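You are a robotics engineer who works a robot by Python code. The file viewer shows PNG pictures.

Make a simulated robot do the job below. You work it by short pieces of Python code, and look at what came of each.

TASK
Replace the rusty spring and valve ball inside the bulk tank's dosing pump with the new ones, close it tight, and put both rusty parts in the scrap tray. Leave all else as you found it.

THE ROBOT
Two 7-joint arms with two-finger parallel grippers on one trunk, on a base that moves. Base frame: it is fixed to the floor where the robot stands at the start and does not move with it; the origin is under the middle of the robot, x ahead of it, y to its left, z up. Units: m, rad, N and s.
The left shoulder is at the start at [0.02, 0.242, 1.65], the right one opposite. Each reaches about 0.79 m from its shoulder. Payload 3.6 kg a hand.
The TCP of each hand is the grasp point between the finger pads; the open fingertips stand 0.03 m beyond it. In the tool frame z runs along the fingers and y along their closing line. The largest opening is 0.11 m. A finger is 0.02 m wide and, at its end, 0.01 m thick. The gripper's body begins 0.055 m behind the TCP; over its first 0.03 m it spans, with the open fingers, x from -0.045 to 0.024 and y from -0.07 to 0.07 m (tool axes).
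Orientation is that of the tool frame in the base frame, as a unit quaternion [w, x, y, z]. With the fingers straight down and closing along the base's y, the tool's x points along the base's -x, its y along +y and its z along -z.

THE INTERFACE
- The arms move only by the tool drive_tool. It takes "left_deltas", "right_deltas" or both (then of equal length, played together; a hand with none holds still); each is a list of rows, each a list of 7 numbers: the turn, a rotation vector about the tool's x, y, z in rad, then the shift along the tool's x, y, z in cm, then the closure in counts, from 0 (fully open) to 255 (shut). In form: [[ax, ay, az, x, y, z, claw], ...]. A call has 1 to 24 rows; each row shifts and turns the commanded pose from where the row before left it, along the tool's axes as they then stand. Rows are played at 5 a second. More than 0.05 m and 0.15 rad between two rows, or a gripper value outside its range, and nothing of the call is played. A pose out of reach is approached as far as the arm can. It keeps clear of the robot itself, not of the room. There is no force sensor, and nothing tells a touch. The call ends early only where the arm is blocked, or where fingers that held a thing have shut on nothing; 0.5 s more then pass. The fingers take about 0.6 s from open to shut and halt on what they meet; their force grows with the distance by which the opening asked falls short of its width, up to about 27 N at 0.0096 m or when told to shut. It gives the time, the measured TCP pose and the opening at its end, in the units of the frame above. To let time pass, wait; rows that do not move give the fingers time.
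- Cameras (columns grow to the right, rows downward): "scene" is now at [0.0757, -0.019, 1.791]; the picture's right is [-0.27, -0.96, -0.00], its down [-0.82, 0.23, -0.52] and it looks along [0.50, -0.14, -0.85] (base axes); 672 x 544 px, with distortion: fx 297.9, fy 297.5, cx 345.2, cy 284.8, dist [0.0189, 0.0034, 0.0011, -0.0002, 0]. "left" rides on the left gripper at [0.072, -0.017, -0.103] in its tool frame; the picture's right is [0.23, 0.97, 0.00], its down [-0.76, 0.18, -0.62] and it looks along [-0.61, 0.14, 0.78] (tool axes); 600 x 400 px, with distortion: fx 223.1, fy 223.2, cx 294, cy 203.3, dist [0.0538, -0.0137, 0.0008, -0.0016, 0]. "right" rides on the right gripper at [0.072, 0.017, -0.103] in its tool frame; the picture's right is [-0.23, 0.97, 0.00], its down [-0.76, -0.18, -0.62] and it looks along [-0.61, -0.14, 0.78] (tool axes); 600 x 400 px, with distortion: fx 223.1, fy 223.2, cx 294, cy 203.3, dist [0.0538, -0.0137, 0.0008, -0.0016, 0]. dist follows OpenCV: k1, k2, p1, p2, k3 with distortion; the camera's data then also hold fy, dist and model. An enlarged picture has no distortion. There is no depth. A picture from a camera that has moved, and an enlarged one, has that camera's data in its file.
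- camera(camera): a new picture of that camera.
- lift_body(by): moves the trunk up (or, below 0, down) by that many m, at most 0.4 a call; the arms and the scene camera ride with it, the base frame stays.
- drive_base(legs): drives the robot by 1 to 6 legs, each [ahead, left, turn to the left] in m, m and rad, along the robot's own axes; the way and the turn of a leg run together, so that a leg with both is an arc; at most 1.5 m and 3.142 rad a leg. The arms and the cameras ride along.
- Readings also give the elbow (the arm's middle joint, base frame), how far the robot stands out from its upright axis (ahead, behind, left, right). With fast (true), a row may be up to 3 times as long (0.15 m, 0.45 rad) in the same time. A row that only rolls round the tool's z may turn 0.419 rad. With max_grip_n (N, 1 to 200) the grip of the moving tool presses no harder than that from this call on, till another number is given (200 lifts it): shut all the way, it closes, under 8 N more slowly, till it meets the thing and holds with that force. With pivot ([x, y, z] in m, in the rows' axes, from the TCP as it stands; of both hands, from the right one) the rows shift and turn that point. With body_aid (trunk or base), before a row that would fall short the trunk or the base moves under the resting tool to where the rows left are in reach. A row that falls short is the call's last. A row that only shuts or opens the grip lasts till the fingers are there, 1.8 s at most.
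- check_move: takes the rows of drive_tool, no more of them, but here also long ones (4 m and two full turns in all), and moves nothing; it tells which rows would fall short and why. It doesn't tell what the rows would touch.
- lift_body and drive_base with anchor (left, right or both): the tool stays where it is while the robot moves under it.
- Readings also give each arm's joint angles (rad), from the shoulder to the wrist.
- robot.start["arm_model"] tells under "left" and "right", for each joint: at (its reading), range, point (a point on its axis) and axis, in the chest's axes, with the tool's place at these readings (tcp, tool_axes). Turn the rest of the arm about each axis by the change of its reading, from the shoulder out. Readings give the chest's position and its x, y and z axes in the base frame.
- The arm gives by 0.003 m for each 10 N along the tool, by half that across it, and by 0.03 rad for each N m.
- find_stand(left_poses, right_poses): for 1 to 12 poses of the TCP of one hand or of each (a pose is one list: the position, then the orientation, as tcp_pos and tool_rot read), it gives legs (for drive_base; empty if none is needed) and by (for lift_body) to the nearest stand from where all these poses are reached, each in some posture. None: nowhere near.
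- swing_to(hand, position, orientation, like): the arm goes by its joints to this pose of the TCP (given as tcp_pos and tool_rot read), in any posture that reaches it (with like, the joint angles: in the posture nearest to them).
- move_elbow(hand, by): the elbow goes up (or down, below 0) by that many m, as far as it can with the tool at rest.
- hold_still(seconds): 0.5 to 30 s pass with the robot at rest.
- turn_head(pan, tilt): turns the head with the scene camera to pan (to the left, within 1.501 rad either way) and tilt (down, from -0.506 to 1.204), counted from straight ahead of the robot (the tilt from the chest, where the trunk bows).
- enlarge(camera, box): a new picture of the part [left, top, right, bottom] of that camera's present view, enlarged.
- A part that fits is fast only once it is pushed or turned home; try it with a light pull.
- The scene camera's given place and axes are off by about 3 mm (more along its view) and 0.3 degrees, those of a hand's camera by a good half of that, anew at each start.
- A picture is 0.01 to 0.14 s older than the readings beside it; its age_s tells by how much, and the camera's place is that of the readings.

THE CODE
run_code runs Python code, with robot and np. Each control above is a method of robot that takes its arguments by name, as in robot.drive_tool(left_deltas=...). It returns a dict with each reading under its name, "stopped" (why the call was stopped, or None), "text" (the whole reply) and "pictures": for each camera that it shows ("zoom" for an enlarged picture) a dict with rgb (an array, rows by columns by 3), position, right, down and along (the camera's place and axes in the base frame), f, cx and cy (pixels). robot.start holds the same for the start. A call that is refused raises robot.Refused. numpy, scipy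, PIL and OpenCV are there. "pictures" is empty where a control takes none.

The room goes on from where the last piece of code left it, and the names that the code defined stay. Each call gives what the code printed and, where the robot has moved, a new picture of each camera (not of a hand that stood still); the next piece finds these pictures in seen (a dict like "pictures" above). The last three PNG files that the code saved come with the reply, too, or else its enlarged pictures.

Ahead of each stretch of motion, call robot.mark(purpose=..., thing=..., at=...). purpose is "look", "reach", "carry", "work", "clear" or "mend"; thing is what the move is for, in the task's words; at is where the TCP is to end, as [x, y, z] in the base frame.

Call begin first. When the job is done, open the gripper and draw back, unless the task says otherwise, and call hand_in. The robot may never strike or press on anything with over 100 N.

Request:
begin()

```text
The code runs in /workdir/runs/start0.
time: 0.0
left_tcp_pos: [0.2803, -0.0502, 1.1646]
left_tool_rot: [0.0, -0.001, 1.0, 0.0]
left_gripper_width: 0.11
left_joint angles: [0.281, -0.082, -0.998, 1.436, 0.874, -2.037, 1.688]
left_elbow: [0.1213, 0.1934, 1.3593]
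right_tcp_pos: [0.2785, -0.3591, 1.2236]
right_tool_rot: [0.0, 0.0, 1.0, 0.0]
right_gripper_width: 0.1099
right_joint angles: [-0.082, 1.014, -0.407, 2.021, 1.379, -1.719, 1.126]
right_elbow: [0.0307, -0.5003, 1.4768]
trunk travel left (down, up): [-0.763, 0.0]
robot x, y, heading: [0.0033, 0.0014, -0.001]
stands out: [0.335, 0.27, 0.302, 0.579]
chest position: [-0.0002, -0.0004, 1.6494]
chest axes: [[1.0, 0.0, 0.0008], [0.0, 1.0, 0.0002], [-0.0008, -0.0002, 1.0]]
head pan, tilt: [-0.276, 1.019]
at 0 s; pictures: scene, right, left
```

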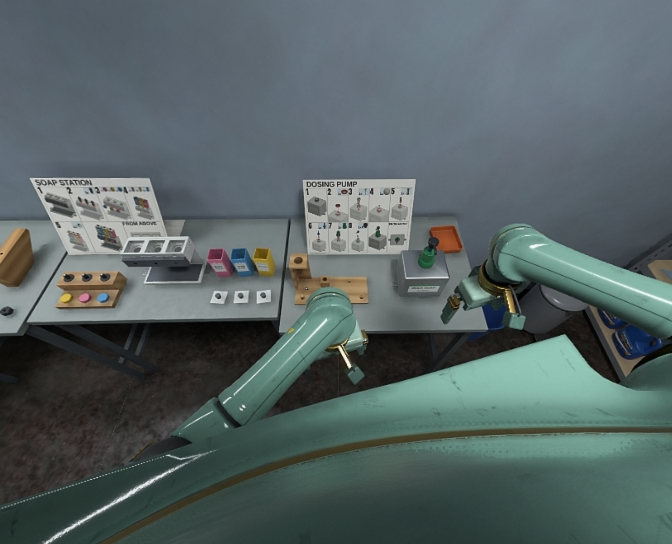

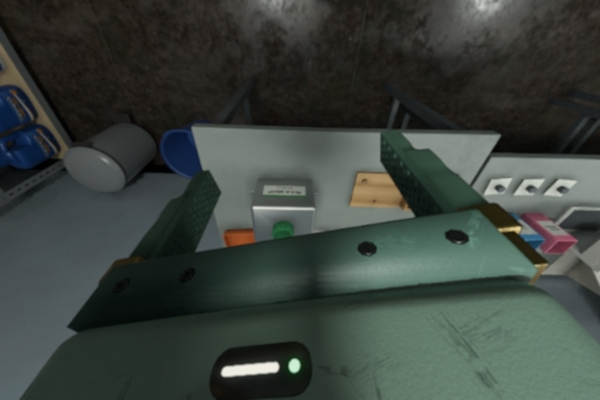

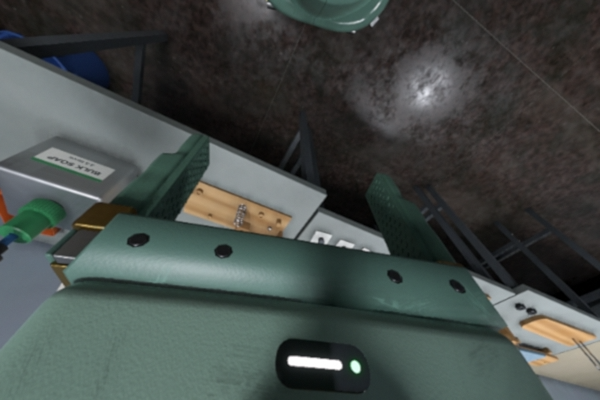

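```python
from PIL import Image
import json
def save(p,name):
    Image.fromarray(np.asarray(p['rgb']).astype(np.uint8)).save(name)
r=robot.enlarge(camera='scene',box=[298,172,422,262]); save(r['pictures']['zoom'],'a.png')
print({k:(v if k!='rgb' else v.shape) for k,v in r['pictures']['zoom'].items()})
r=robot.enlarge(camera='scene',box=[380,215,480,305]); save(r['pictures']['zoom'],'b.png')
r=robot.enlarge(camera='scene',box=[280,240,380,320]); save(r['pictures']['zoom'],'c.png')
print(robot.start.keys())
print(robot.start['arm_model'])
```

```text
{'position': array([ 0.0757, -0.019 ,  1.791 ]), 'right': array([-2.722e-01, -9.622e-01, -1.000e-04]), 'down': array([-0.82  ,  0.2321, -0.5232]), 'along': array([ 0.5034, -0.1423, -0.8522]), 'f': 1616.0, 'cx': 256.0, 'cy': 639.7, 'age_s': 0.036, 'rgb': (544, 672, 3)}
dict_keys(['stopped', 'text', 'time', 'left_tcp_pos', 'left_tool_rot', 'left_gripper_width', 'left_joint angles', 'left_elbow', 'right_tcp_pos', 'right_tool_rot', 'right_gripper_width', 'right_joint angles', 'right_elbow', 'trunk travel left (down, up)', 'robot x, y, heading', 'stands out', 'chest position', 'chest axes', 'head pan, tilt', 'pictures', 'arm_model'])
{'left': {'at': [0.28065, -0.08273, -0.99885, 1.43588, 0.87441, -2.03662, 1.68756], 'range': [[-1.15192, 2.96706], [-0.40143, 2.56563], [-2.56563, 2.56563], [0.03491, 2.51327], [-2.86234, 2.86234], [-2.86234, 2.86234], [-3.00197, 3.00197]], 'point': [[0.0196, 0.174, 0.0002], [0.0196, 0.2421, 0.0002], [0.0455, 0.2343, -0.0894], [0.1204, 0.1918, -0.2922], [0.1756, 0.1151, -0.3128], [0.2801, -0.0496, -0.2959], [0.28, -0.0496, -0.3509]], 'axis': [[0.0, -1.0, 0.0002], [0.9608, 0.0001, 0.2772], [-0.2763, 0.0828, 0.9575], [-0.8203, -0.5395, -0.19], [-0.5334, 0.8414, -0.0861], [-0.8595, 0.1008, 0.5011], [0.0011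, 0.0, 1.0]], 'slides': [False, False, False, False, False, False, False], 'tcp': [0.2799, -0.0496, -0.4859], 'tool_axes': [[-1.0, 0.0, 0.0011], [0.0, 1.0, 0.0], [-0.0011, 0.0, -1.0]]}, 'right': {'at': [-0.08186, 1.01404, -0.40719, 2.02109, 1.37811, -1.71985, 1.12556], 'range': [[-1.15192, 2.96706], [-0.40143, 2.56563], [-2.56563, 2.56563], [0.03491, 2.51327], [-2.86234, 2.86234], [-2.86234, 2.86234], [-3.00197, 3.00197]], 'point': [[0.0196, -0.1733, 0.0003], [0.0196, -0.2414, 0.0003], [0.0156, -0.3208, -0.049], [0.0321, -0.5002, -0.1759], [0.1176, -0.4684, -0.2078], [0.2778, -0.3592, -0.2352], [0.2778, -0.3592, -0.2902]], 'axis': [[0.0, -1.0, 0.0002], [-0.9967, 0.0, 0.0815], [-0.043, -0.8491, -0.5265], [0.4582, -0.485, 0.7448], [0.818, 0.5579, -0.14], [0.7806, -0.3738, -0.5009], [-0.0012, -0.0004, -1.0]], 'slides': [False, False, False, False, False, False, False], 'tcp': [0.2776, -0.3592, -0.4252], 'tool_axes': [[-1.0, 0.0008, 0.0012], [0.0008, 1.0, -0.0004], [-0.0012, -0.0004, -1.0]]}}
at 0 s; pictures: a.png, b.png, c.png
```

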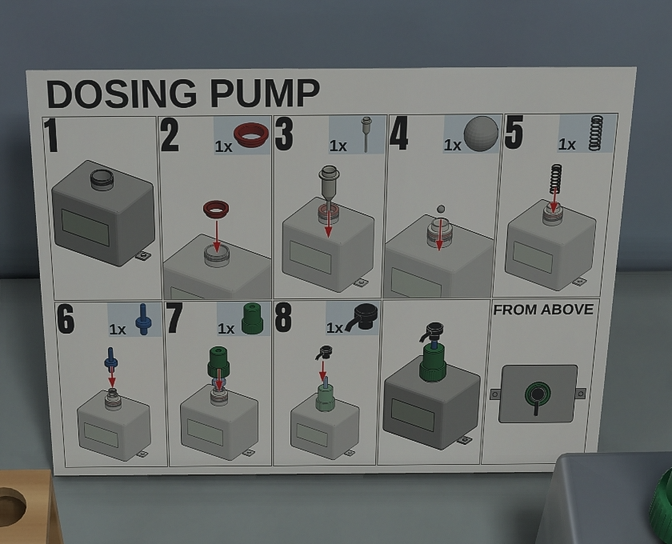

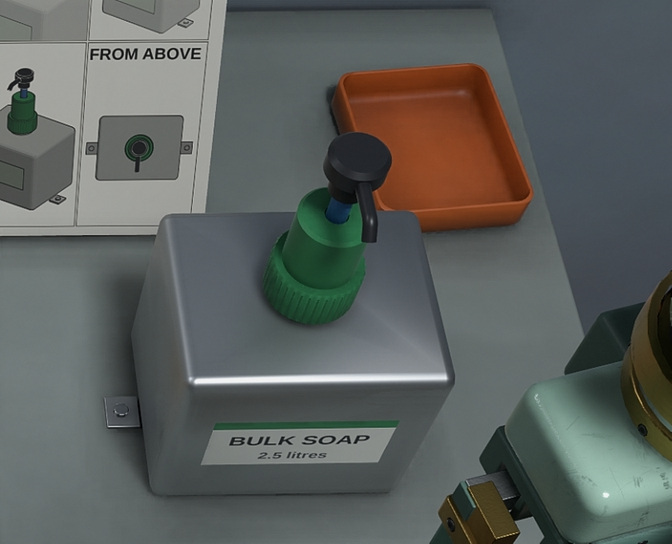

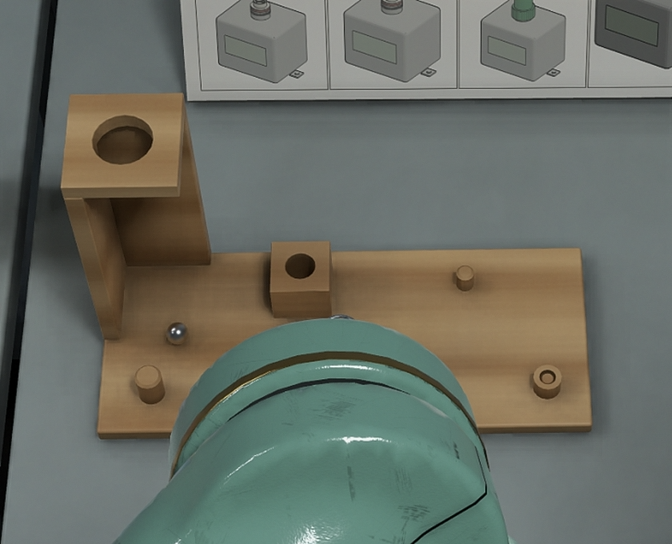

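```python
r=robot.enlarge(camera='scene',box=[322,188,372,228]); save(r['pictures']['zoom'],'a.png')
r=robot.enlarge(camera='scene',box=[365,188,415,228]); save(r['pictures']['zoom'],'b.png')
r=robot.enlarge(camera='scene',box=[305,215,375,258]); save(r['pictures']['zoom'],'c.png')
```

```text
at 0 s; pictures: a.png, b.png, c.png
```

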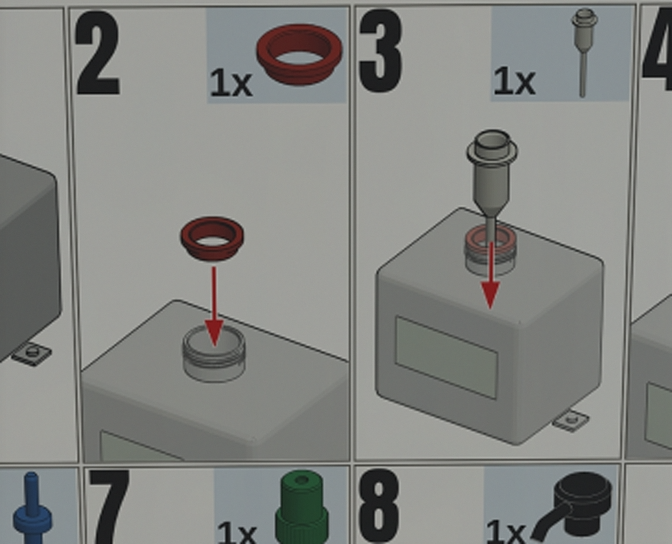

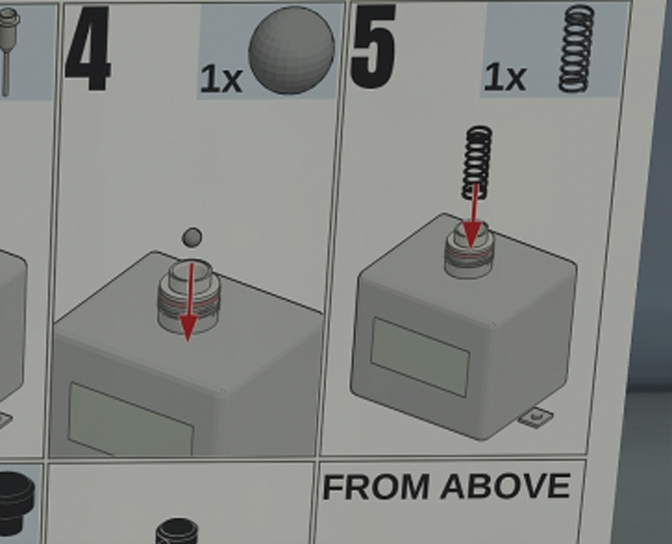

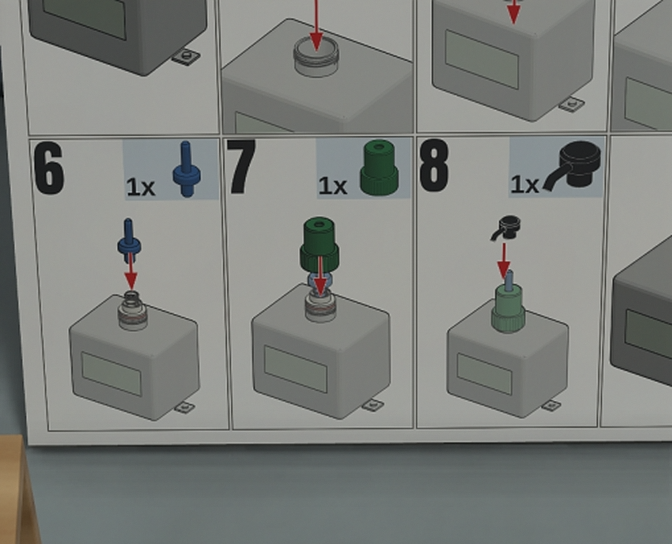

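```python
r=robot.enlarge(camera='left',box=[175,165,305,255]); save(r['pictures']['zoom'],'a.png'); zl_rack=r['pictures']['zoom']
r=robot.enlarge(camera='right',box=[335,155,435,225]); save(r['pictures']['zoom'],'b.png'); zr_rack=r['pictures']['zoom']
r=robot.enlarge(camera='left',box=[0,130,150,270]); save(r['pictures']['zoom'],'c.png'); zl_tank=r['pictures']['zoom']
print(robot.start['pictures']['left'].keys())
```

```text
dict_keys(['position', 'right', 'down', 'along', 'f', 'cx', 'cy', 'fy', 'dist', 'model', 'age_s', 'rgb'])
at 0 s; pictures: a.png, b.png, c.png
```

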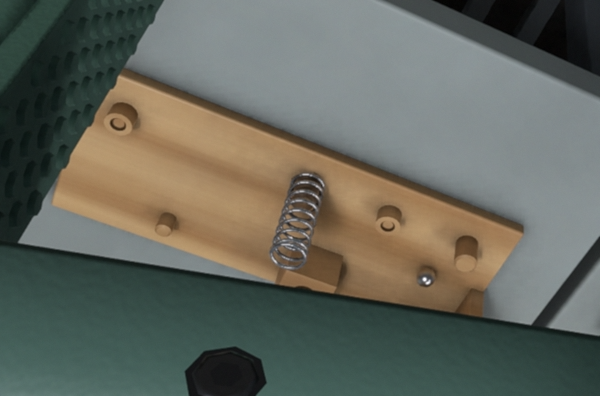

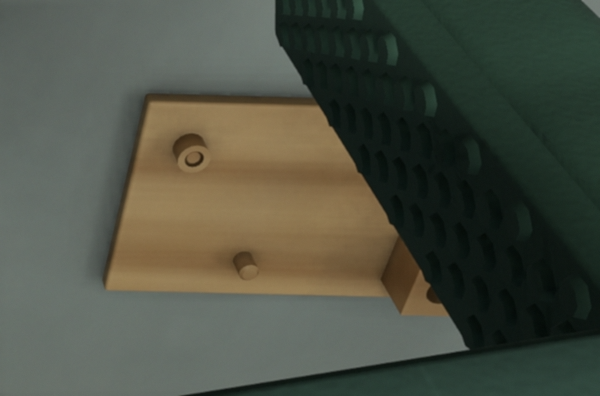

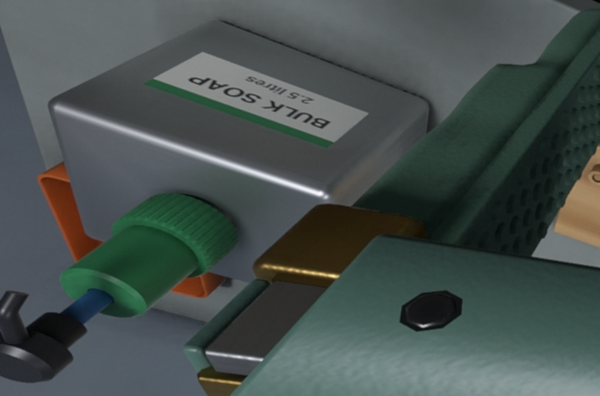

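```python
import cv2
from scipy.spatial.transform import Rotation as Rot
np.set_printoptions(precision=4,suppress=True)
def ray(p,u,v):
    fx=p['f']; fy=p.get('fy',fx)
    if p.get('dist') is not None:
        K=np.array([[fx,0,p['cx']],[0,fy,p['cy']],[0,0,1.]])
        x,y=cv2.undistortPoints(np.array([[[u,v]]],float),K,np.array(p['dist'],float))[0,0]
    else:
        x=(u-p['cx'])/fx; y=(v-p['cy'])/fy
    d=x*np.array(p['right'])+y*np.array(p['down'])+np.array(p['along'])
    return np.array(p['position'],float), d/np.linalg.norm(d)
def proj(p,X):
    X=np.atleast_2d(X)-np.array(p['position'])
    c=np.stack([X@np.array(p[k]) for k in('right','down','along')],1)
    fx=p['f']; fy=p.get('fy',fx)
    K=np.array([[fx,0,p['cx']],[0,fy,p['cy']],[0,0,1.]])
    d=np.array(p['dist'],float) if p.get('dist') is not None else np.zeros(5)
    return cv2.projectPoints(c,np.zeros(3),np.zeros(3),K,d)[0].reshape(-1,2)
def onz(p,u,v,z):
    o,d=ray(p,u,v); return o+d*(z-o[2])/d[2]
def tri(*obs):
    A=np.zeros((3,3));b=np.zeros(3);rs=[]
    for p,u,v in obs:
        o,d=ray(p,u,v);M=np.eye(3)-np.outer(d,d);A+=M;b+=M@o;rs.append((o,M))
    X=np.linalg.solve(A,b)
    return X,[round(float(np.linalg.norm(M@(X-o))),4) for o,M in rs]
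def zoom(cam,box,name=None):
    p=robot.enlarge(camera=cam,box=[int(round(b)) for b in box])['pictures']['zoom']
    if name: save(p,name)
    return p
zs_tank=zoom('scene',[380,215,480,305]); zs_rack=zoom('scene',[280,240,380,320])
zs_pump=zoom('scene',[408,233,452,273],'a.png')
zr_tank=zoom('right',[215,165,335,250],'b.png')
zl_pump=zoom('left',[0,190,90,270],'c.png')
for n,o in dict(ball=[(zs_rack,177,333),(zl_rack,426,278)],peg_big=[(zs_rack,148,377),(zl_rack,465,262)],
  peg_small=[(zs_rack,465,272),(zl_rack,163,230),(zr_rack,249,271)],cup=[(zs_rack,548,377),(zl_rack,119,122),(zr_rack,194,158)],
  corner_fr=[(zs_rack,582,248),(zl_rack,53,205),(zr_rack,104,289)],corner_nr=[(zs_rack,591,425),(zr_rack,146,100)],
  corner_nl=[(zs_rack,97,432),(zl_rack,524,232)],
  tank_nl=[(zs_tank,191,381),(zl_tank,327,195)],tank_nr=[(zs_tank,450,380),(zl_tank,52,103)],
  head=[(zs_tank,359,155),(zl_tank,22,365)],collartop=[(zs_tank,335,218),(zl_tank,103,297)]).items():
    print(n,*tri(*o))
```

```text
ball [ 0.6887 -0.0322  0.7894] [0.0029, 0.0029]
peg_big [ 0.6582 -0.0103  0.7997] [0.0028, 0.0028]
peg_small [ 0.6726 -0.2017  0.8016] [0.0051, 0.0017, 0.0035]
cup [ 0.593  -0.2274  0.8003] [0.0051, 0.0023, 0.0029]
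corner_fr [ 0.6804 -0.2759  0.7863] [0.0051, 0.0022, 0.0033]
corner_nr [ 0.5621 -0.246   0.7903] [0.0038, 0.0038]
corner_nl [0.6419 0.0252 0.7796] [0.0033, 0.0033]
tank_nl [ 0.5732 -0.3841  0.8958] [0.0005, 0.0005]
tank_nr [ 0.5283 -0.5296  0.9009] [0.0008, 0.0008]
head [ 0.6084 -0.4695  1.0342] [0.0013, 0.0013]
collartop [ 0.6039 -0.4666  0.9853] [0.0009, 0.0009]
at 0 s; pictures: a.png, b.png, c.png
```

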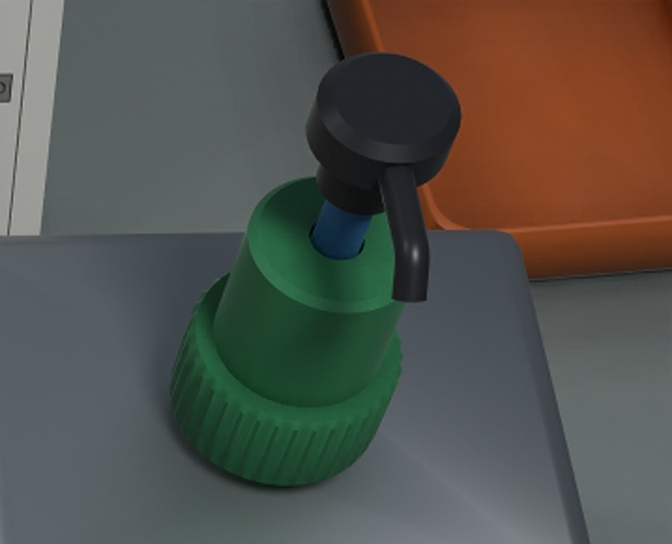

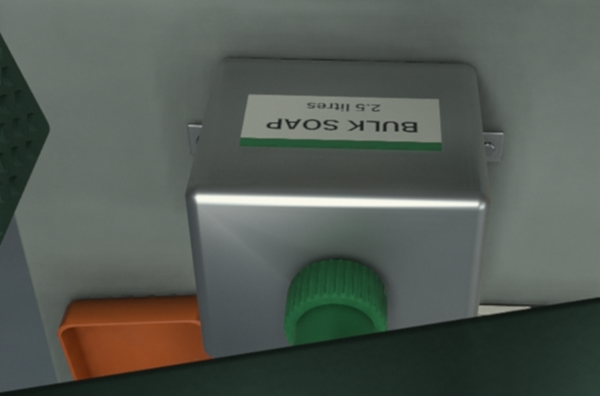

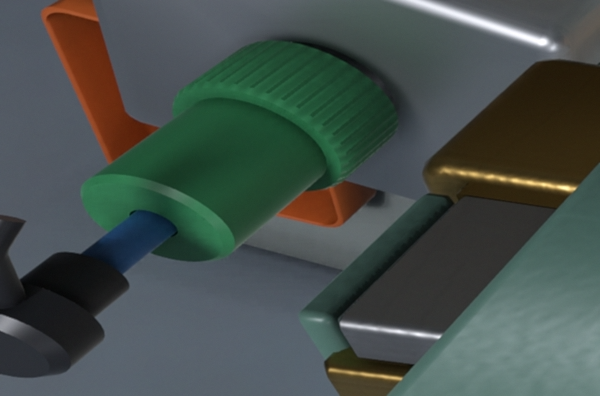

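```python
zl_r2=zoom('left',[228,195,296,240],'a.png')
zs_r2=zoom('scene',[283,250,338,308],'b.png')
zs_all=zoom('scene',[260,170,520,400],'c.png')
S0=robot.start['pictures']['scene'];R0=robot.start['pictures']['right'];L0=robot.start['pictures']['left']
print('table nr',tri((S0,487,330),(R0,192,126)))
print('table nl',tri((S0,278,332),(R0,501,134),(L0,326,194)))
for n,uv in dict(fr=(456,217),fl=(291,218),card_l=(305,254),card_r=(412,254)).items(): print(n,onz(S0,*uv,0.77))
for uv in [(338,72),(485,63),(533,205),(378,215)]: print('tray',onz(zs_tank,*uv,0.795))
print(tri((zs_tank,530,203),(zl_tank,40,177),(zr_tank,60,328)))
for uv in [(160,214),(418,212),(191,381),(450,380)]: print('tank',onz(zs_tank,*uv,0.9))
print(tri((zs_tank,121,411),(zr_tank,490,148)))
```

```text
table nr (array([ 0.3319, -0.6013,  0.8291]), [0.0029, 0.0029])
table nl (array([0.539, 0.101, 0.78 ]), [0.0063, 0.0036, 0.0039])
fr [ 0.8957 -0.7875  0.77  ]
fl [ 1.0995 -0.0461  0.77  ]
card_l [ 0.8753 -0.0657  0.77  ]
card_r [ 0.7503 -0.5076  0.77  ]
tray [ 0.8522 -0.6314  0.795 ]
tray [ 0.8308 -0.7397  0.795 ]
tray [ 0.7005 -0.7113  0.795 ]
tray [ 0.722 -0.603  0.795]
(array([ 0.6969, -0.7021,  0.8039]), [0.0016, 0.0022, 0.0026])
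tank [ 0.6917 -0.4106  0.9   ]
tank [ 0.6492 -0.5665  0.9   ]
tank [ 0.5704 -0.3827  0.9   ]
tank [ 0.5295 -0.5298  0.9   ]
(array([ 0.6171, -0.3713,  0.7921]), [0.004, 0.004])
at 0 s; pictures: a.png, b.png, c.png
```

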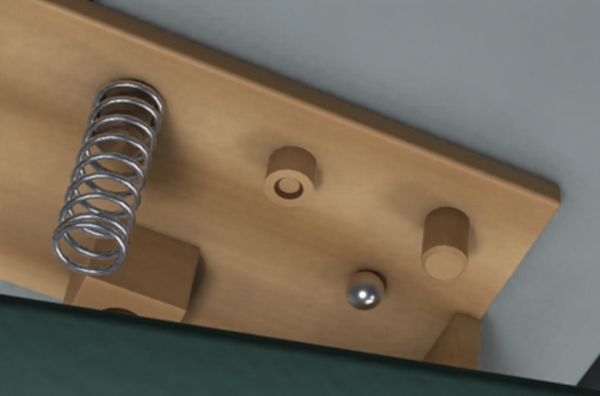

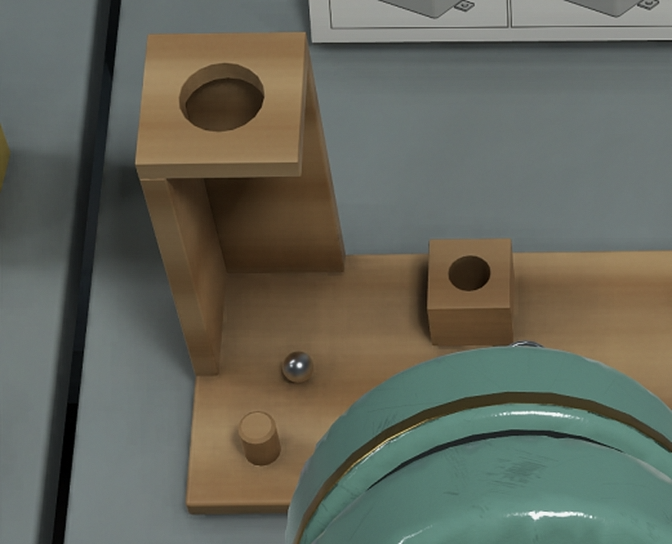

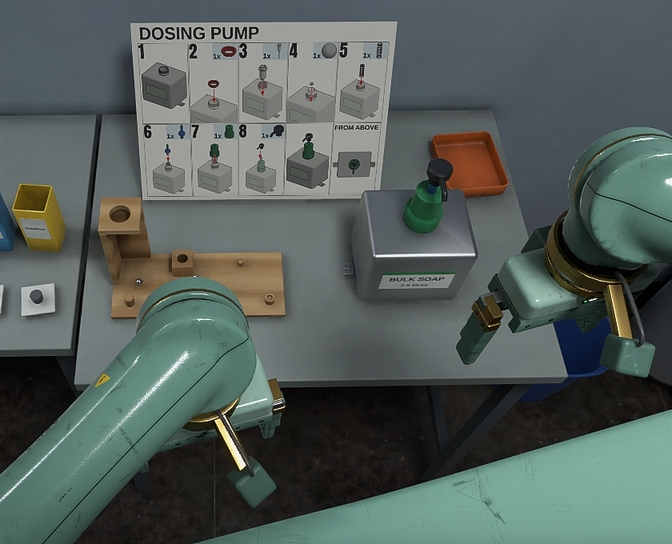

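```python
H=-0.276
U=np.array([np.cos(H),np.sin(H),0]);V=np.array([-np.sin(H),np.cos(H),0]);Z=np.array([0,0,1.])
def W(u,v,z): return u*U+v*V+z*Z
def T(p): return np.array([p@U,p@V,p[2]])
def q2R(q): return Rot.from_quat([q[1],q[2],q[3],q[0]])
def R2q(R):
    q=R.as_quat(); return [float(q[3]),float(q[0]),float(q[1]),float(q[2])]
RD=q2R([0,0,1,0])
def ori(yaw=0,tilt=0,roll=0):
    # yaw relative to the bench; tilt: fingers lean ahead; roll about tool z
    return Rot.from_rotvec([0,0,H+yaw])*Rot.from_rotvec([0,-tilt,0])*RD*Rot.from_rotvec([0,0,roll])
def P7(p,R): return [float(x) for x in p]+R2q(R)
print(ori(0,0.5).as_matrix())
Lp=[P7(W(0.708,-0.284,1.05),ori()),P7(W(0.708,-0.284,0.97),ori()),P7(W(0.67,0.156,0.82),ori()),P7(W(0.7,-0.01,0.83),ori())]
Rp=[P7(W(0.708,-0.284,1.1),ori()),P7(W(0.708,-0.284,0.97),ori()),P7(W(0.92,-0.434,0.85),ori(0,0.6))]
print(robot.find_stand(left_poses=Lp,right_poses=Rp)['text'])
Rp2=Rp+[P7(W(0.92,-0.434,0.85),ori())]
print(robot.find_stand(left_poses=Lp,right_poses=Rp2)['text'])
print(T(onz(S0,487,330,0.775)),T(onz(S0,278,332,0.775)))
print([m for m in dir(robot) if not m.startswith('_')])
zoom('right',[150,0,520,180],'a.png');zoom('left',[180,0,460,200],'b.png');
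```

```text
[[-0.8444  0.2725  0.4613]
 [ 0.2391  0.9622 -0.1306]
 [-0.4794  0.     -0.8776]]
legs: [[0.3, -0.3, 0.0]]
by: -0.4
legs: [[0.3, -0.3, 0.0]]
by: -0.4
[ 0.5086 -0.5142  0.775 ] [0.4998 0.2473 0.775 ]
['Refused', 'start']
at 0 s; pictures: scene, a.png, b.png
```

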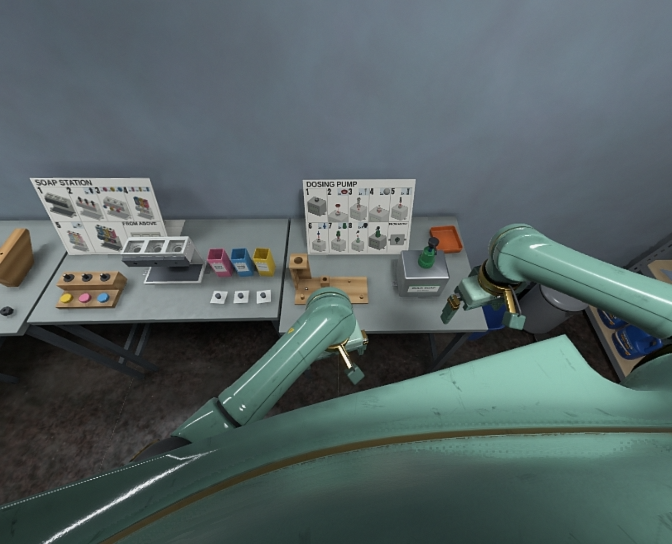

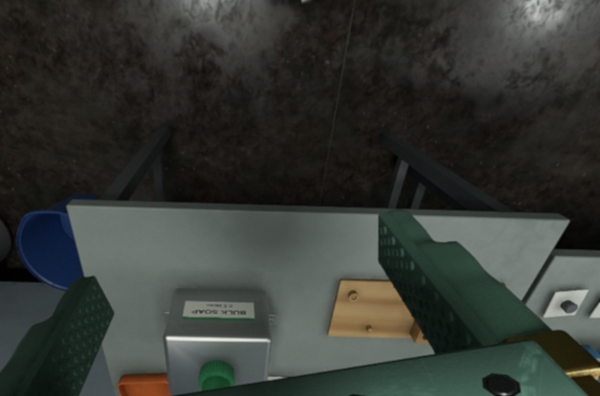

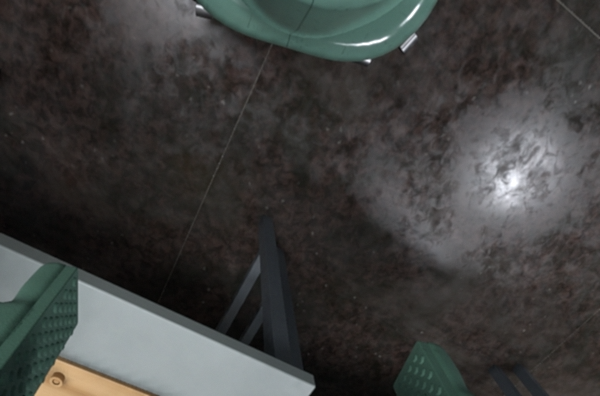

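```python
from scipy.optimize import least_squares
AM=robot.start['arm_model']
def fk(h,q,full=False):
    m=AM[h];R=np.eye(3);t=np.zeros(3);pts=[]
    for i in range(7):
        p=np.array(m['point'][i]);a=np.array(m['axis'][i]);a=a/np.linalg.norm(a)
        pts.append(R@p+t)
        Ri=cv2.Rodrigues(a*(q[i]-m['at'][i]))[0]
        t=t+R@(p-Ri@p);R=R@Ri
    P=R@np.array(m['tcp'])+t;Rt=R@np.array(m['tool_axes']).T
    return (P,Rt,pts) if full else (P,Rt)
def ik(h,p,R,chest,q0,w=0.01):
    cp,cR=chest;pl=cR.T@(p-cp);Rl=cR.T@R.as_matrix()
    rg=np.array(AM[h]['range']);q0=np.clip(q0,rg[:,0]+.031,rg[:,1]-.031)
    def f(q):
        P,Rt=fk(h,q);return np.r_[P-pl,0.3*cv2.Rodrigues(Rl.T@Rt)[0].ravel(),w*0.1*(q-q0)]
    s=least_squares(f,q0,bounds=(rg[:,0]+.03,rg[:,1]-.03),max_nfev=60)
    return s.x,np.linalg.norm(s.fun[:6])
for h in('left','right'):
    m=AM[h];q=np.array(m['at'])
    for e in(0.04,0.3,0.6,1,2.5):
        q[3]=e;P,R,pts=fk(h,q,True);print(h,e,np.linalg.norm(pts[5]-pts[1]),end=' | ')
    print()
for cu,cv_,cz in[(0.3,-0.17,1.27),(0.33,-0.17,1.3),(0.28,-0.17,1.25)]:
    sl=np.array([cu+.02,cv_+.242,cz]);sr=np.array([cu+.02,cv_-.242,cz])
    print(cu,cv_,cz,[round(np.linalg.norm(np.array(w)-sl),3) for w in[(0.708,-0.284,1.22),(0.708,-0.284,1.15),(0.67,0.156,1.01),(0.7,-0.01,1.01)]],
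     [round(np.linalg.norm(np.array(w)-sr),3) for w in[(0.708,-0.284,1.17),(0.708-.19,-0.284,0.97),(0.91,-0.434,1.05),(0.91-.13,-0.434,0.86+.13)]])
```

```text
left 0.04 0.6010289414024376 | left 0.3 0.6019775443492469 | left 0.6 0.5904759937781981 | left 1 0.5546362095635279 | left 2.5 0.24563671634488926 | 
right 0.04 0.6009726715796883 | right 0.3 0.6019188435433773 | right 0.6 0.5904157750283151 | right 1 0.554576169667488 | right 2.5 0.24559949601053463 | 
0.3 -0.17 1.27 [np.float64(0.529), np.float64(0.54), np.float64(0.444), np.float64(0.468)] [np.float64(0.421), np.float64(0.382), np.float64(0.63), np.float64(0.539)]
0.33 -0.17 1.3 [np.float64(0.511), np.float64(0.527), np.float64(0.44), np.float64(0.462)] [np.float64(0.402), np.float64(0.392), np.float64(0.614), np.float64(0.531)]
0.28 -0.17 1.25 [np.float64(0.542), np.float64(0.551), np.float64(0.449), np.float64(0.474)] [np.float64(0.435), np.float64(0.377), np.float64(0.642), np.float64(0.546)]
at 0 s; pictures: none, as the robot has not moved
```

```python
st=dict(robot.start)
def upd(r):
    st.update({k:v for k,v in r.items() if k!='pictures'}); return r
def show():
    for h in('left','right'):
        R=q2R(st[h+'_tool_rot'])
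        print(h,'uvz',T(np.array(st[h+'_tcp_pos'])),'z',T(R.as_matrix()[:,2]),'y',T(R.as_matrix()[:,1]),'w',st[h+'_gripper_width'],'q',st[h+'_joint angles'],'elb',T(np.array(st[h+'_elbow'])))
    print('t',st['time'],'stopped',st['stopped'],'chest',T(np.array(st['chest position'])))
robot.mark(purpose='reach',thing='dosing pump head',at=[0.28,-0.05,1.095])
r=upd(robot.lift_body(by=-0.07))
r=upd(robot.lift_body(by=-0.27,anchor='both'));print(r['text'])
```

```text
time: 2.3
left_tcp_pos: [0.2809, -0.0491, 1.0943]
left_tool_rot: [-0.001, -0.001, 1.0, 0.0]
left_gripper_width: 0.11
left_joint angles: [0.272, -0.089, -0.977, 1.485, 0.902, -2.115, 1.721]
left_elbow: [0.1196, 0.1907, 1.2736]
left hand out of reach, approached as far as the arm can: row 1
right_tcp_pos: [0.2781, -0.361, 1.1551]
right_tool_rot: [0.0, 0.0, 1.0, 0.0]
right_gripper_width: 0.1099
right_joint angles: [0.159, 1.208, -0.737, 2.061, 1.412, -1.531, 1.194]
right_elbow: [0.0625, -0.5252, 1.44]
trunk travel left (down, up): [-0.677, 0.086]
robot x, y, heading: [0.0033, 0.0014, -0.001]
stands out: [0.335, 0.27, 0.301, 0.602]
chest position: [0.0013, 0.0005, 1.5657]
chest axes: [[1.0, 0.0, -0.0021], [0.0, 1.0, 0.0003], [0.0021, -0.0003, 1.0]]
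head pan, tilt: [-0.276, 1.019]
at 2 s; pictures: scene, right, left
```

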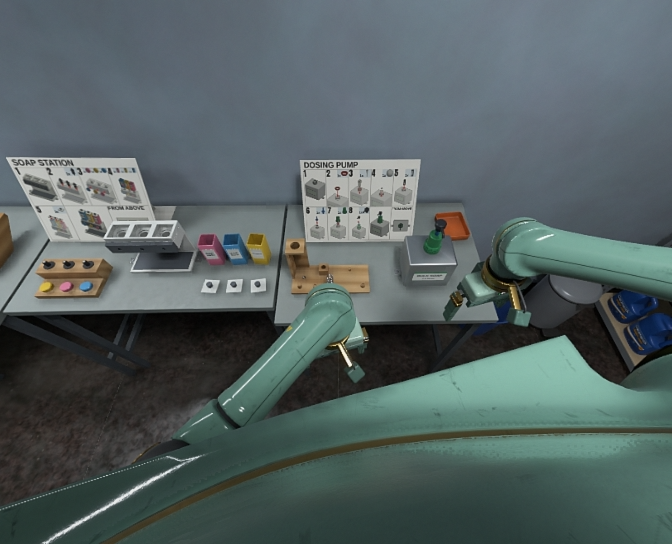

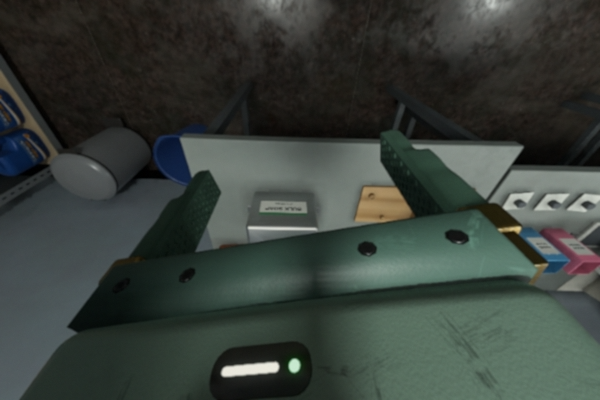

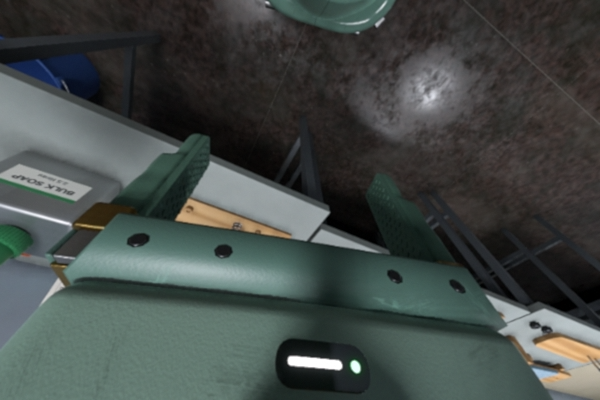

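```python
from scipy.spatial.transform import Slerp
S1=seen['scene']
zs1_rack=zoom('scene',[280,232,378,305],'a.png'); zs1_pump=zoom('scene',[414,214,462,258],'b.png'); zs1_tank=zoom('scene',[385,203,485,293])
claw={'left':0,'right':0}
def cw(w): return float(np.clip(255*(1-w/0.11),0,255))
def cur(h): return np.array(st[h+'_tcp_pos'],float),q2R(st[h+'_tool_rot'])
def dense(p0,R0,wps,blend):
    # polyline with rounded corners; wps: list of (pos,R)
    P=[p0]+[np.array(w[0],float) for w in wps];Rs=[R0]+[w[1] for w in wps]
    sl=Slerp(range(len(P)),Rot.concatenate(Rs));out=[];n=len(P)-1
    L=[np.linalg.norm(P[i+1]-P[i]) for i in range(n)]
    def lin(s):
        i=min(int(s),n-1);return P[i]+(P[i+1]-P[i])*(s-i)
    s0=0
    for i in range(1,n+1):
        if i<n and blend>0:
            b=min(blend,.5*L[i-1],.5*L[i]);a=b/max(L[i-1],1e-9);c=b/max(L[i],1e-9)
        else: a=c=0
        for s in np.linspace(s0,i-a,60): out.append((lin(s),s))
        if a>0:
            A,B,C=lin(i-a),P[i],lin(i+c)
            for t in np.linspace(0,1,40): out.append(((1-t)**2*A+2*t*(1-t)*B+t*t*C,(1-t)**2*(i-a)+2*t*(1-t)*i+t*t*(i+c)))
        s0=i+c
    return np.array([o[0] for o in out]),sl(np.clip([o[1] for o in out],0,n))
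def plan(h,wps,w=None,step=0.04,astep=0.13,blend=0.04,start=None,wspan=(0,1),n=None,ease=0.5):
    p0,R0=start or cur(h);P,Rs=dense(p0,R0,wps,blend)
    d=np.maximum(np.linalg.norm(np.diff(P,axis=0),axis=1)/step,(Rs[:-1].inv()*Rs[1:]).magnitude()/astep)+1e-9
    c=np.r_[0,np.cumsum(d)];n=max(n or 0,int(np.ceil(c[-1]*(1+0.5*ease))),1)
    t=np.arange(1,n+1)/n;s=((1-ease)*t+ease*(3*t*t-2*t**3))*c[-1];s[-1]=c[-1]
    PP=np.stack([np.interp(s,c,P[:,k]) for k in range(3)],1);RR=Slerp(c,Rs)(s)
    c0=claw[h];c1=c0 if w is None else cw(w);rows=[];p,R=p0,R0
    for i in range(n):
        f=np.clip((t[i]-wspan[0])/(wspan[1]-wspan[0]),0,1)
        rows.append([float(x) for x in np.r_[(R.inv()*RR[i]).as_rotvec(),100*R.inv().apply(PP[i]-p),c0+(c1-c0)*f]]);p,R=PP[i],RR[i]
    return rows
def play(left=None,right=None,**kw):
    D={k:list(v) for k,v in dict(left=left,right=right).items() if v};n=max(map(len,D.values()))
    for k,v in D.items(): v+= [[0,0,0,0,0,0,v[-1][6]]]*(n-len(v))
    for i in range(0,n,24):
        r=upd(robot.drive_tool(**{k+'_deltas':v[i:i+24] for k,v in D.items()},**kw))
        for k,v in D.items(): claw[k]=v[min(i+23,n-1)][6]
        odd=[l for l in r['text'].split('\n') if l.split(':')[0] not in robot.start]
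        if r['stopped'] or odd:
            print('!!',r['stopped'],odd)
            if r['stopped'] or any('reach' in o or 'short' in o for o in odd): raise RuntimeError('move ended early')
    return r
def chk(h,rows): print(robot.check_move(**{h+'_deltas':rows})['text'])
def chkposes(h,poses):
    p,R=cur(h);rows=[]
    for P_,R_ in poses:
        rows.append([float(x) for x in np.r_[(R.inv()*R_).as_rotvec(),100*R.inv().apply(P_-p),claw[h]]]);p,R=P_,R_
    chk(h,rows)
rows=plan('left',[([0.35,0.19,1.095],RD)],w=0.07);print(len(rows));chk('left',rows)
q=np.array(st['left_joint angles'])
for cz in[1.566,1.5,1.4,1.31]:
    q,e=ik('left',np.array([0.35,0.19,1.095]),RD,(np.array([0,0,cz]),np.eye(3)),q);print(cz,q,e,fk('left',q,True)[2][3])
for y in[0.1,0,-0.084]:
    q,e=ik('left',np.array([0.41,y,1.06]),RD,(np.array([0,0,1.31]),np.eye(3)),q);print(y,q,e,fk('left',q,True)[2][3])
q=np.array(st['right_joint angles'])
for cz in[1.566,1.5,1.4,1.31]:
    q,e=ik('right',np.array(st['right_tcp_pos']),RD,(np.array([0,0,cz]),np.eye(3)),q);print(cz,q,e,fk('right',q,True)[2][3])
```

```text
8
every row is in reach
1.566 [ 0.246   0.4305 -0.6582  1.7157  1.1604 -2.0164  1.3292] 4.29441250568437e-06 [ 0.1129  0.356  -0.2764]
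1.5 [ 0.3019  0.469  -0.6312  1.8968  1.4257 -2.3173  1.5816] 4.715116897608837e-06 [ 0.1272  0.3677 -0.266 ]
1.4 [ 0.6523  0.6725 -0.858   2.084   1.918  -2.4447  1.9949] 8.727579653934287e-06 [ 0.1913  0.4191 -0.1931]
1.31 [ 1.0129  0.7611 -1.0026  2.1584  2.2781 -2.4693  2.1998] 5.156983868122239e-06 [ 0.234   0.4394 -0.115 ]
0.1 [ 1.009   0.4097 -1.052   1.7971  2.0695 -2.475   2.1337] 2.843959085148358e-06 [ 0.2781  0.3431 -0.1454]
0 [ 1.1516  0.1611 -1.238   1.5843  1.9801 -2.2872  2.1328] 5.543748453309139e-06 [ 0.3088  0.2649 -0.1182]
-0.084 [ 1.1973 -0.098  -1.2788  1.3062  1.9    -2.2095  2.0856] 4.172063693770292e-06 [ 0.3092  0.1837 -0.1042]
1.566 [ 0.1577  1.2086 -0.7369  2.0552  1.4138 -1.5266  1.1855] 2.293849715928219e-09 [ 0.0613 -0.5262 -0.1235]
1.5 [ 0.2348  1.3352 -0.6896  2.2018  1.6007 -1.6283  1.2752] 1.3296562913996089e-06 [ 0.0627 -0.5404 -0.0827]
1.4 [ 0.4107  1.4745 -0.5831  2.3344  1.9635 -1.8254  1.3895] 5.362640262162351e-06 [ 0.0603 -0.5504 -0.032 ]
1.31 [ 0.6825  1.483  -0.5123  2.3464  2.3986 -2.1648  1.5866] 1.2516036718091372e-05 [ 0.0656 -0.5509 -0.0158]
at 2 s; pictures: scene, a.png, b.png
```

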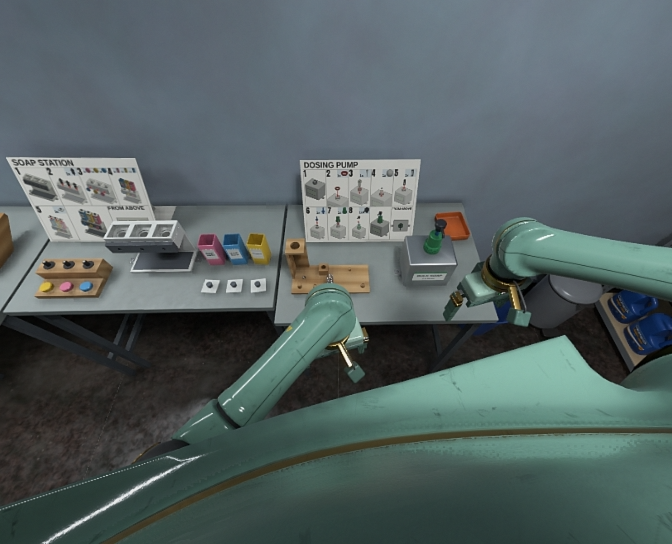

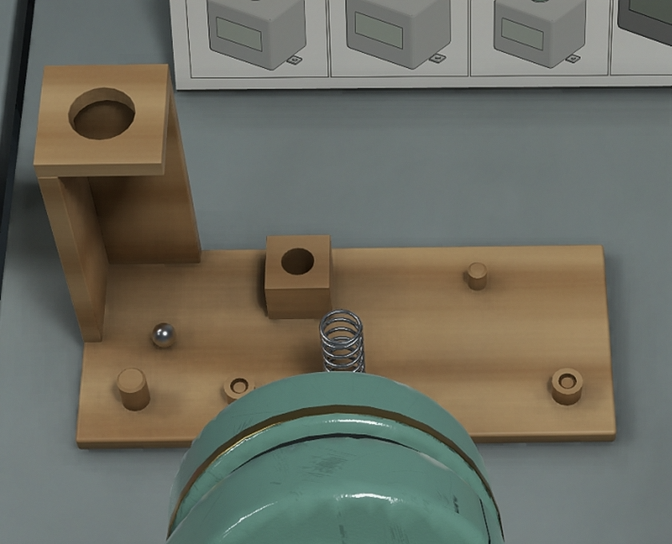

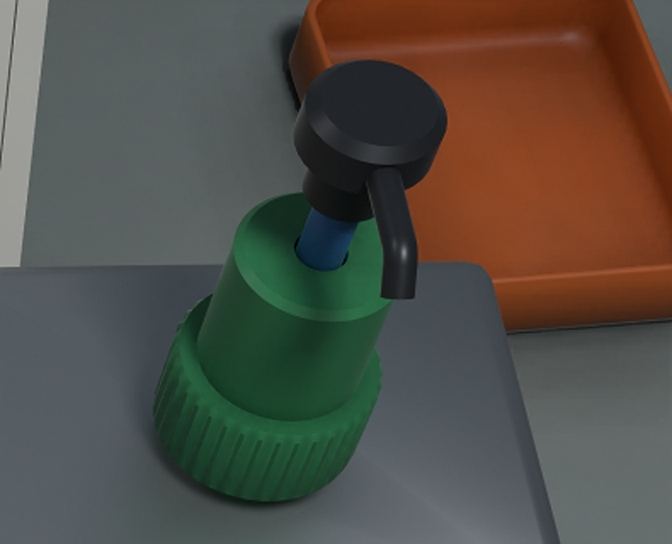

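```python
robot.mark(purpose='reach',thing='dosing pump head',at=[0.35,0.19,1.095])
play(left=rows)
r=upd(robot.lift_body(by=-0.25,anchor='both'));print(r['text'])
print('legs',T(onz(R0,253,80,0)),T(onz(R0,391,88,0)),T(onz(L0,305,98,0)))
```

```text
!! None ["left joints allow a turn about the tool's z of: [4.538, -2.094]"]
time: 8.4
left_tcp_pos: [0.3488, 0.189, 1.0939]
left_tool_rot: [0.001, 0.001, 1.0, -0.001]
left_gripper_width: 0.0697
left_joint angles: [0.993, 0.761, -0.942, 2.248, 2.327, -2.56, 2.318]
left_elbow: [0.2453, 0.4415, 1.1848]
right_tcp_pos: [0.2777, -0.3605, 1.1549]
right_tool_rot: [0.0, 0.0, 1.0, 0.0]
right_gripper_width: 0.1099
right_joint angles: [0.576, 1.607, -0.4, 2.423, 2.339, -1.991, 1.497]
right_elbow: [0.0625, -0.5527, 1.3243]
trunk travel left (down, up): [-0.427, 0.336]
robot x, y, heading: [0.0033, 0.0014, -0.001]
stands out: [0.407, 0.27, 0.514, 0.621]
chest position: [0.0209, 0.0004, 1.3131]
chest axes: [[0.9983, 0.0, -0.0585], [0.0, 1.0, 0.0001], [0.0585, -0.0001, 0.9983]]
head pan, tilt: [-0.276, 1.019]
legs [ 0.5348 -0.4753  0.    ] [0.541  0.2562 0.    ] [0.4568 0.1915 0.    ]
at 8 s; pictures: scene, left
```

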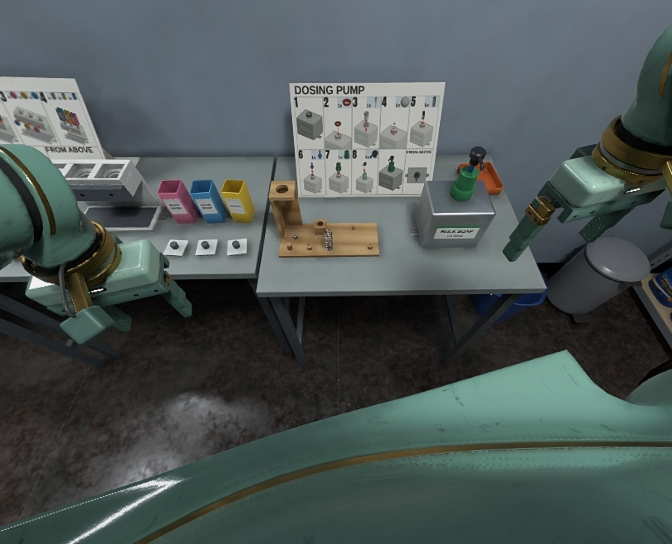

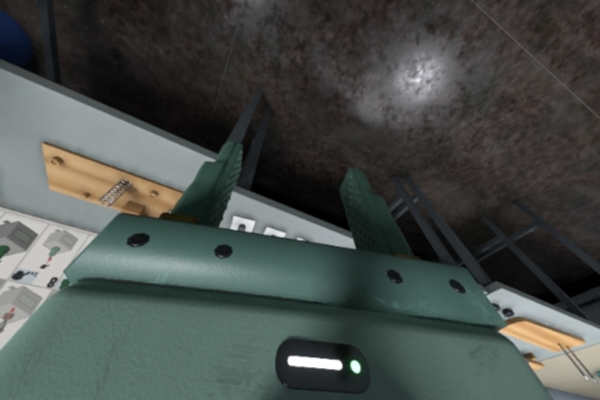

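```python
S2=seen['scene']
zs2_rack=zoom('scene',[265,175,385,265],'a.png'); zs2_pump=zoom('scene',[432,142,506,204],'b.png'); zs2_tank=zoom('scene',[400,140,530,255])
zl2_rack=zoom('left',[35,130,185,230])
save(robot.camera(camera='right')['pictures']['right'],'c.png')
su,sv=0.29,-0.2
def rel(u,v,z,yaw=0,tilt=0,roll=0): return np.array([u-su,v-sv,z]),Rot.from_rotvec([0,0,-H])*ori(yaw,tilt,roll)
chkposes('left',[rel(.708,-.284,1.1),rel(.708,-.284,0.96),rel(.708,-.284,1.05),rel(.70,-.01,.95),rel(.70,-.01,.83),rel(.66,.15,.83)])
chkposes('right',[rel(.708,-.284,1.1),rel(.708,-.284,0.96),rel(.708,-.284,1.05),rel(.91,-.43,.95,0,0.5),rel(.91,-.43,.85,0,0.7),rel(.91,-.43,1.0,0,0.7),rel(.708,-.284,.96,0.3,1.2),rel(.708,-.284,1.1,0.3,1.2),rel(.91,-.43,.95,0,1.2),rel(.91,-.43,.85,0,1.2,3.1)])
print('leg',T(onz(S2,449,361,0)),T(onz(S2,301,362,0)),'edge',T(onz(S2,257,292,.775)),T(onz(S2,547,289,.775)))
```

```text
every row is in reach
every row is in reach
leg [ 0.5557 -0.5018  0.    ] [0.5497 0.228  0.    ] edge [0.4991 0.2422 0.775 ] [ 0.509  -0.5203  0.775 ]
at 8 s; pictures: scene, a.png, b.png, c.png
```

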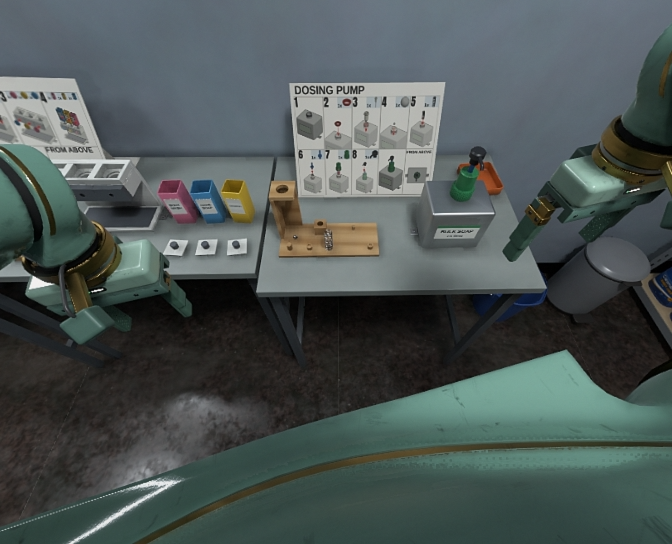

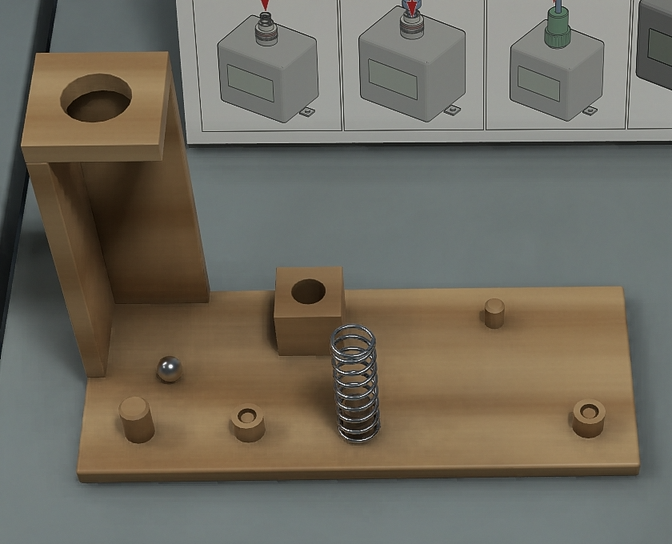

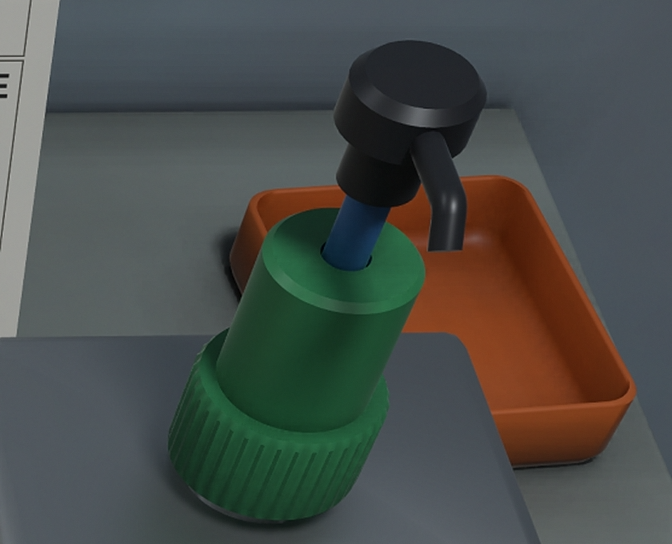

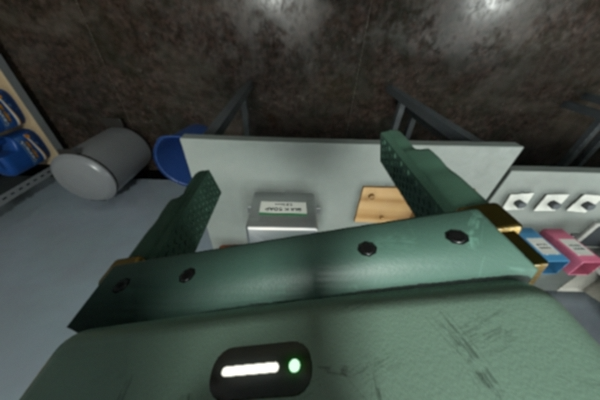

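```python
D=W(0.265,-0.2,0)-np.array([0.0033,0.0014,0]);th=H+0.001
v=Rot.from_rotvec([0,0,-th/2]).apply(D)/np.sinc(th/2/np.pi)
robot.mark(purpose='reach',thing='dosing pump head',at=list(W(0.614,-0.01,1.094)))
r=upd(robot.drive_base(legs=[[float(v[0]),float(v[1]),th]]));print(r['text']);show()
```

```text
time: 11.6
left_tcp_pos: [0.5826, -0.18, 1.0922]
left_tool_rot: [0.002, 0.135, 0.991, -0.002]
left_gripper_width: 0.0697
left_joint angles: [0.988, 0.761, -0.941, 2.248, 2.325, -2.56, 2.314]
left_elbow: [0.5502, 0.0885, 1.1835]
right_tcp_pos: [0.3695, -0.6892, 1.1554]
right_tool_rot: [-0.001, 0.136, 0.991, 0.0]
right_gripper_width: 0.1099
right_joint angles: [0.576, 1.606, -0.4, 2.423, 2.335, -1.99, 1.496]
right_elbow: [0.1076, -0.8212, 1.3239]
trunk travel left (down, up): [-0.427, 0.336]
robot x, y, heading: [0.1965, -0.2684, -0.27]
stands out: [0.407, 0.3, 0.514, 0.621]
chest position: [0.2196, -0.2748, 1.3133]
chest axes: [[0.9619, -0.267, -0.0584], [0.2674, 0.9636, -0.0002], [0.0563, -0.0155, 0.9983]]
head pan, tilt: [-0.276, 1.019]
left uvz [ 0.6096 -0.0144  1.0922] z [ 0.0045 -0.0034 -1.    ] y [-0.0052  1.     -0.0034] w 0.0697 q [0.988, 0.761, -0.941, 2.248, 2.325, -2.56, 2.314] elb [0.5053 0.2351 1.1835]
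right uvz [ 0.5433 -0.5624  1.1554] z [-0.002  -0.0003 -1.    ] y [-0.0032  1.     -0.0003] w 0.1099 q [0.576, 1.606, -0.4, 2.423, 2.335, -1.99, 1.496] elb [ 0.3273 -0.7608  1.3239]
t 11.6 stopped None chest [ 0.2862 -0.2046  1.3133]
at 12 s; pictures: scene, right, left
```

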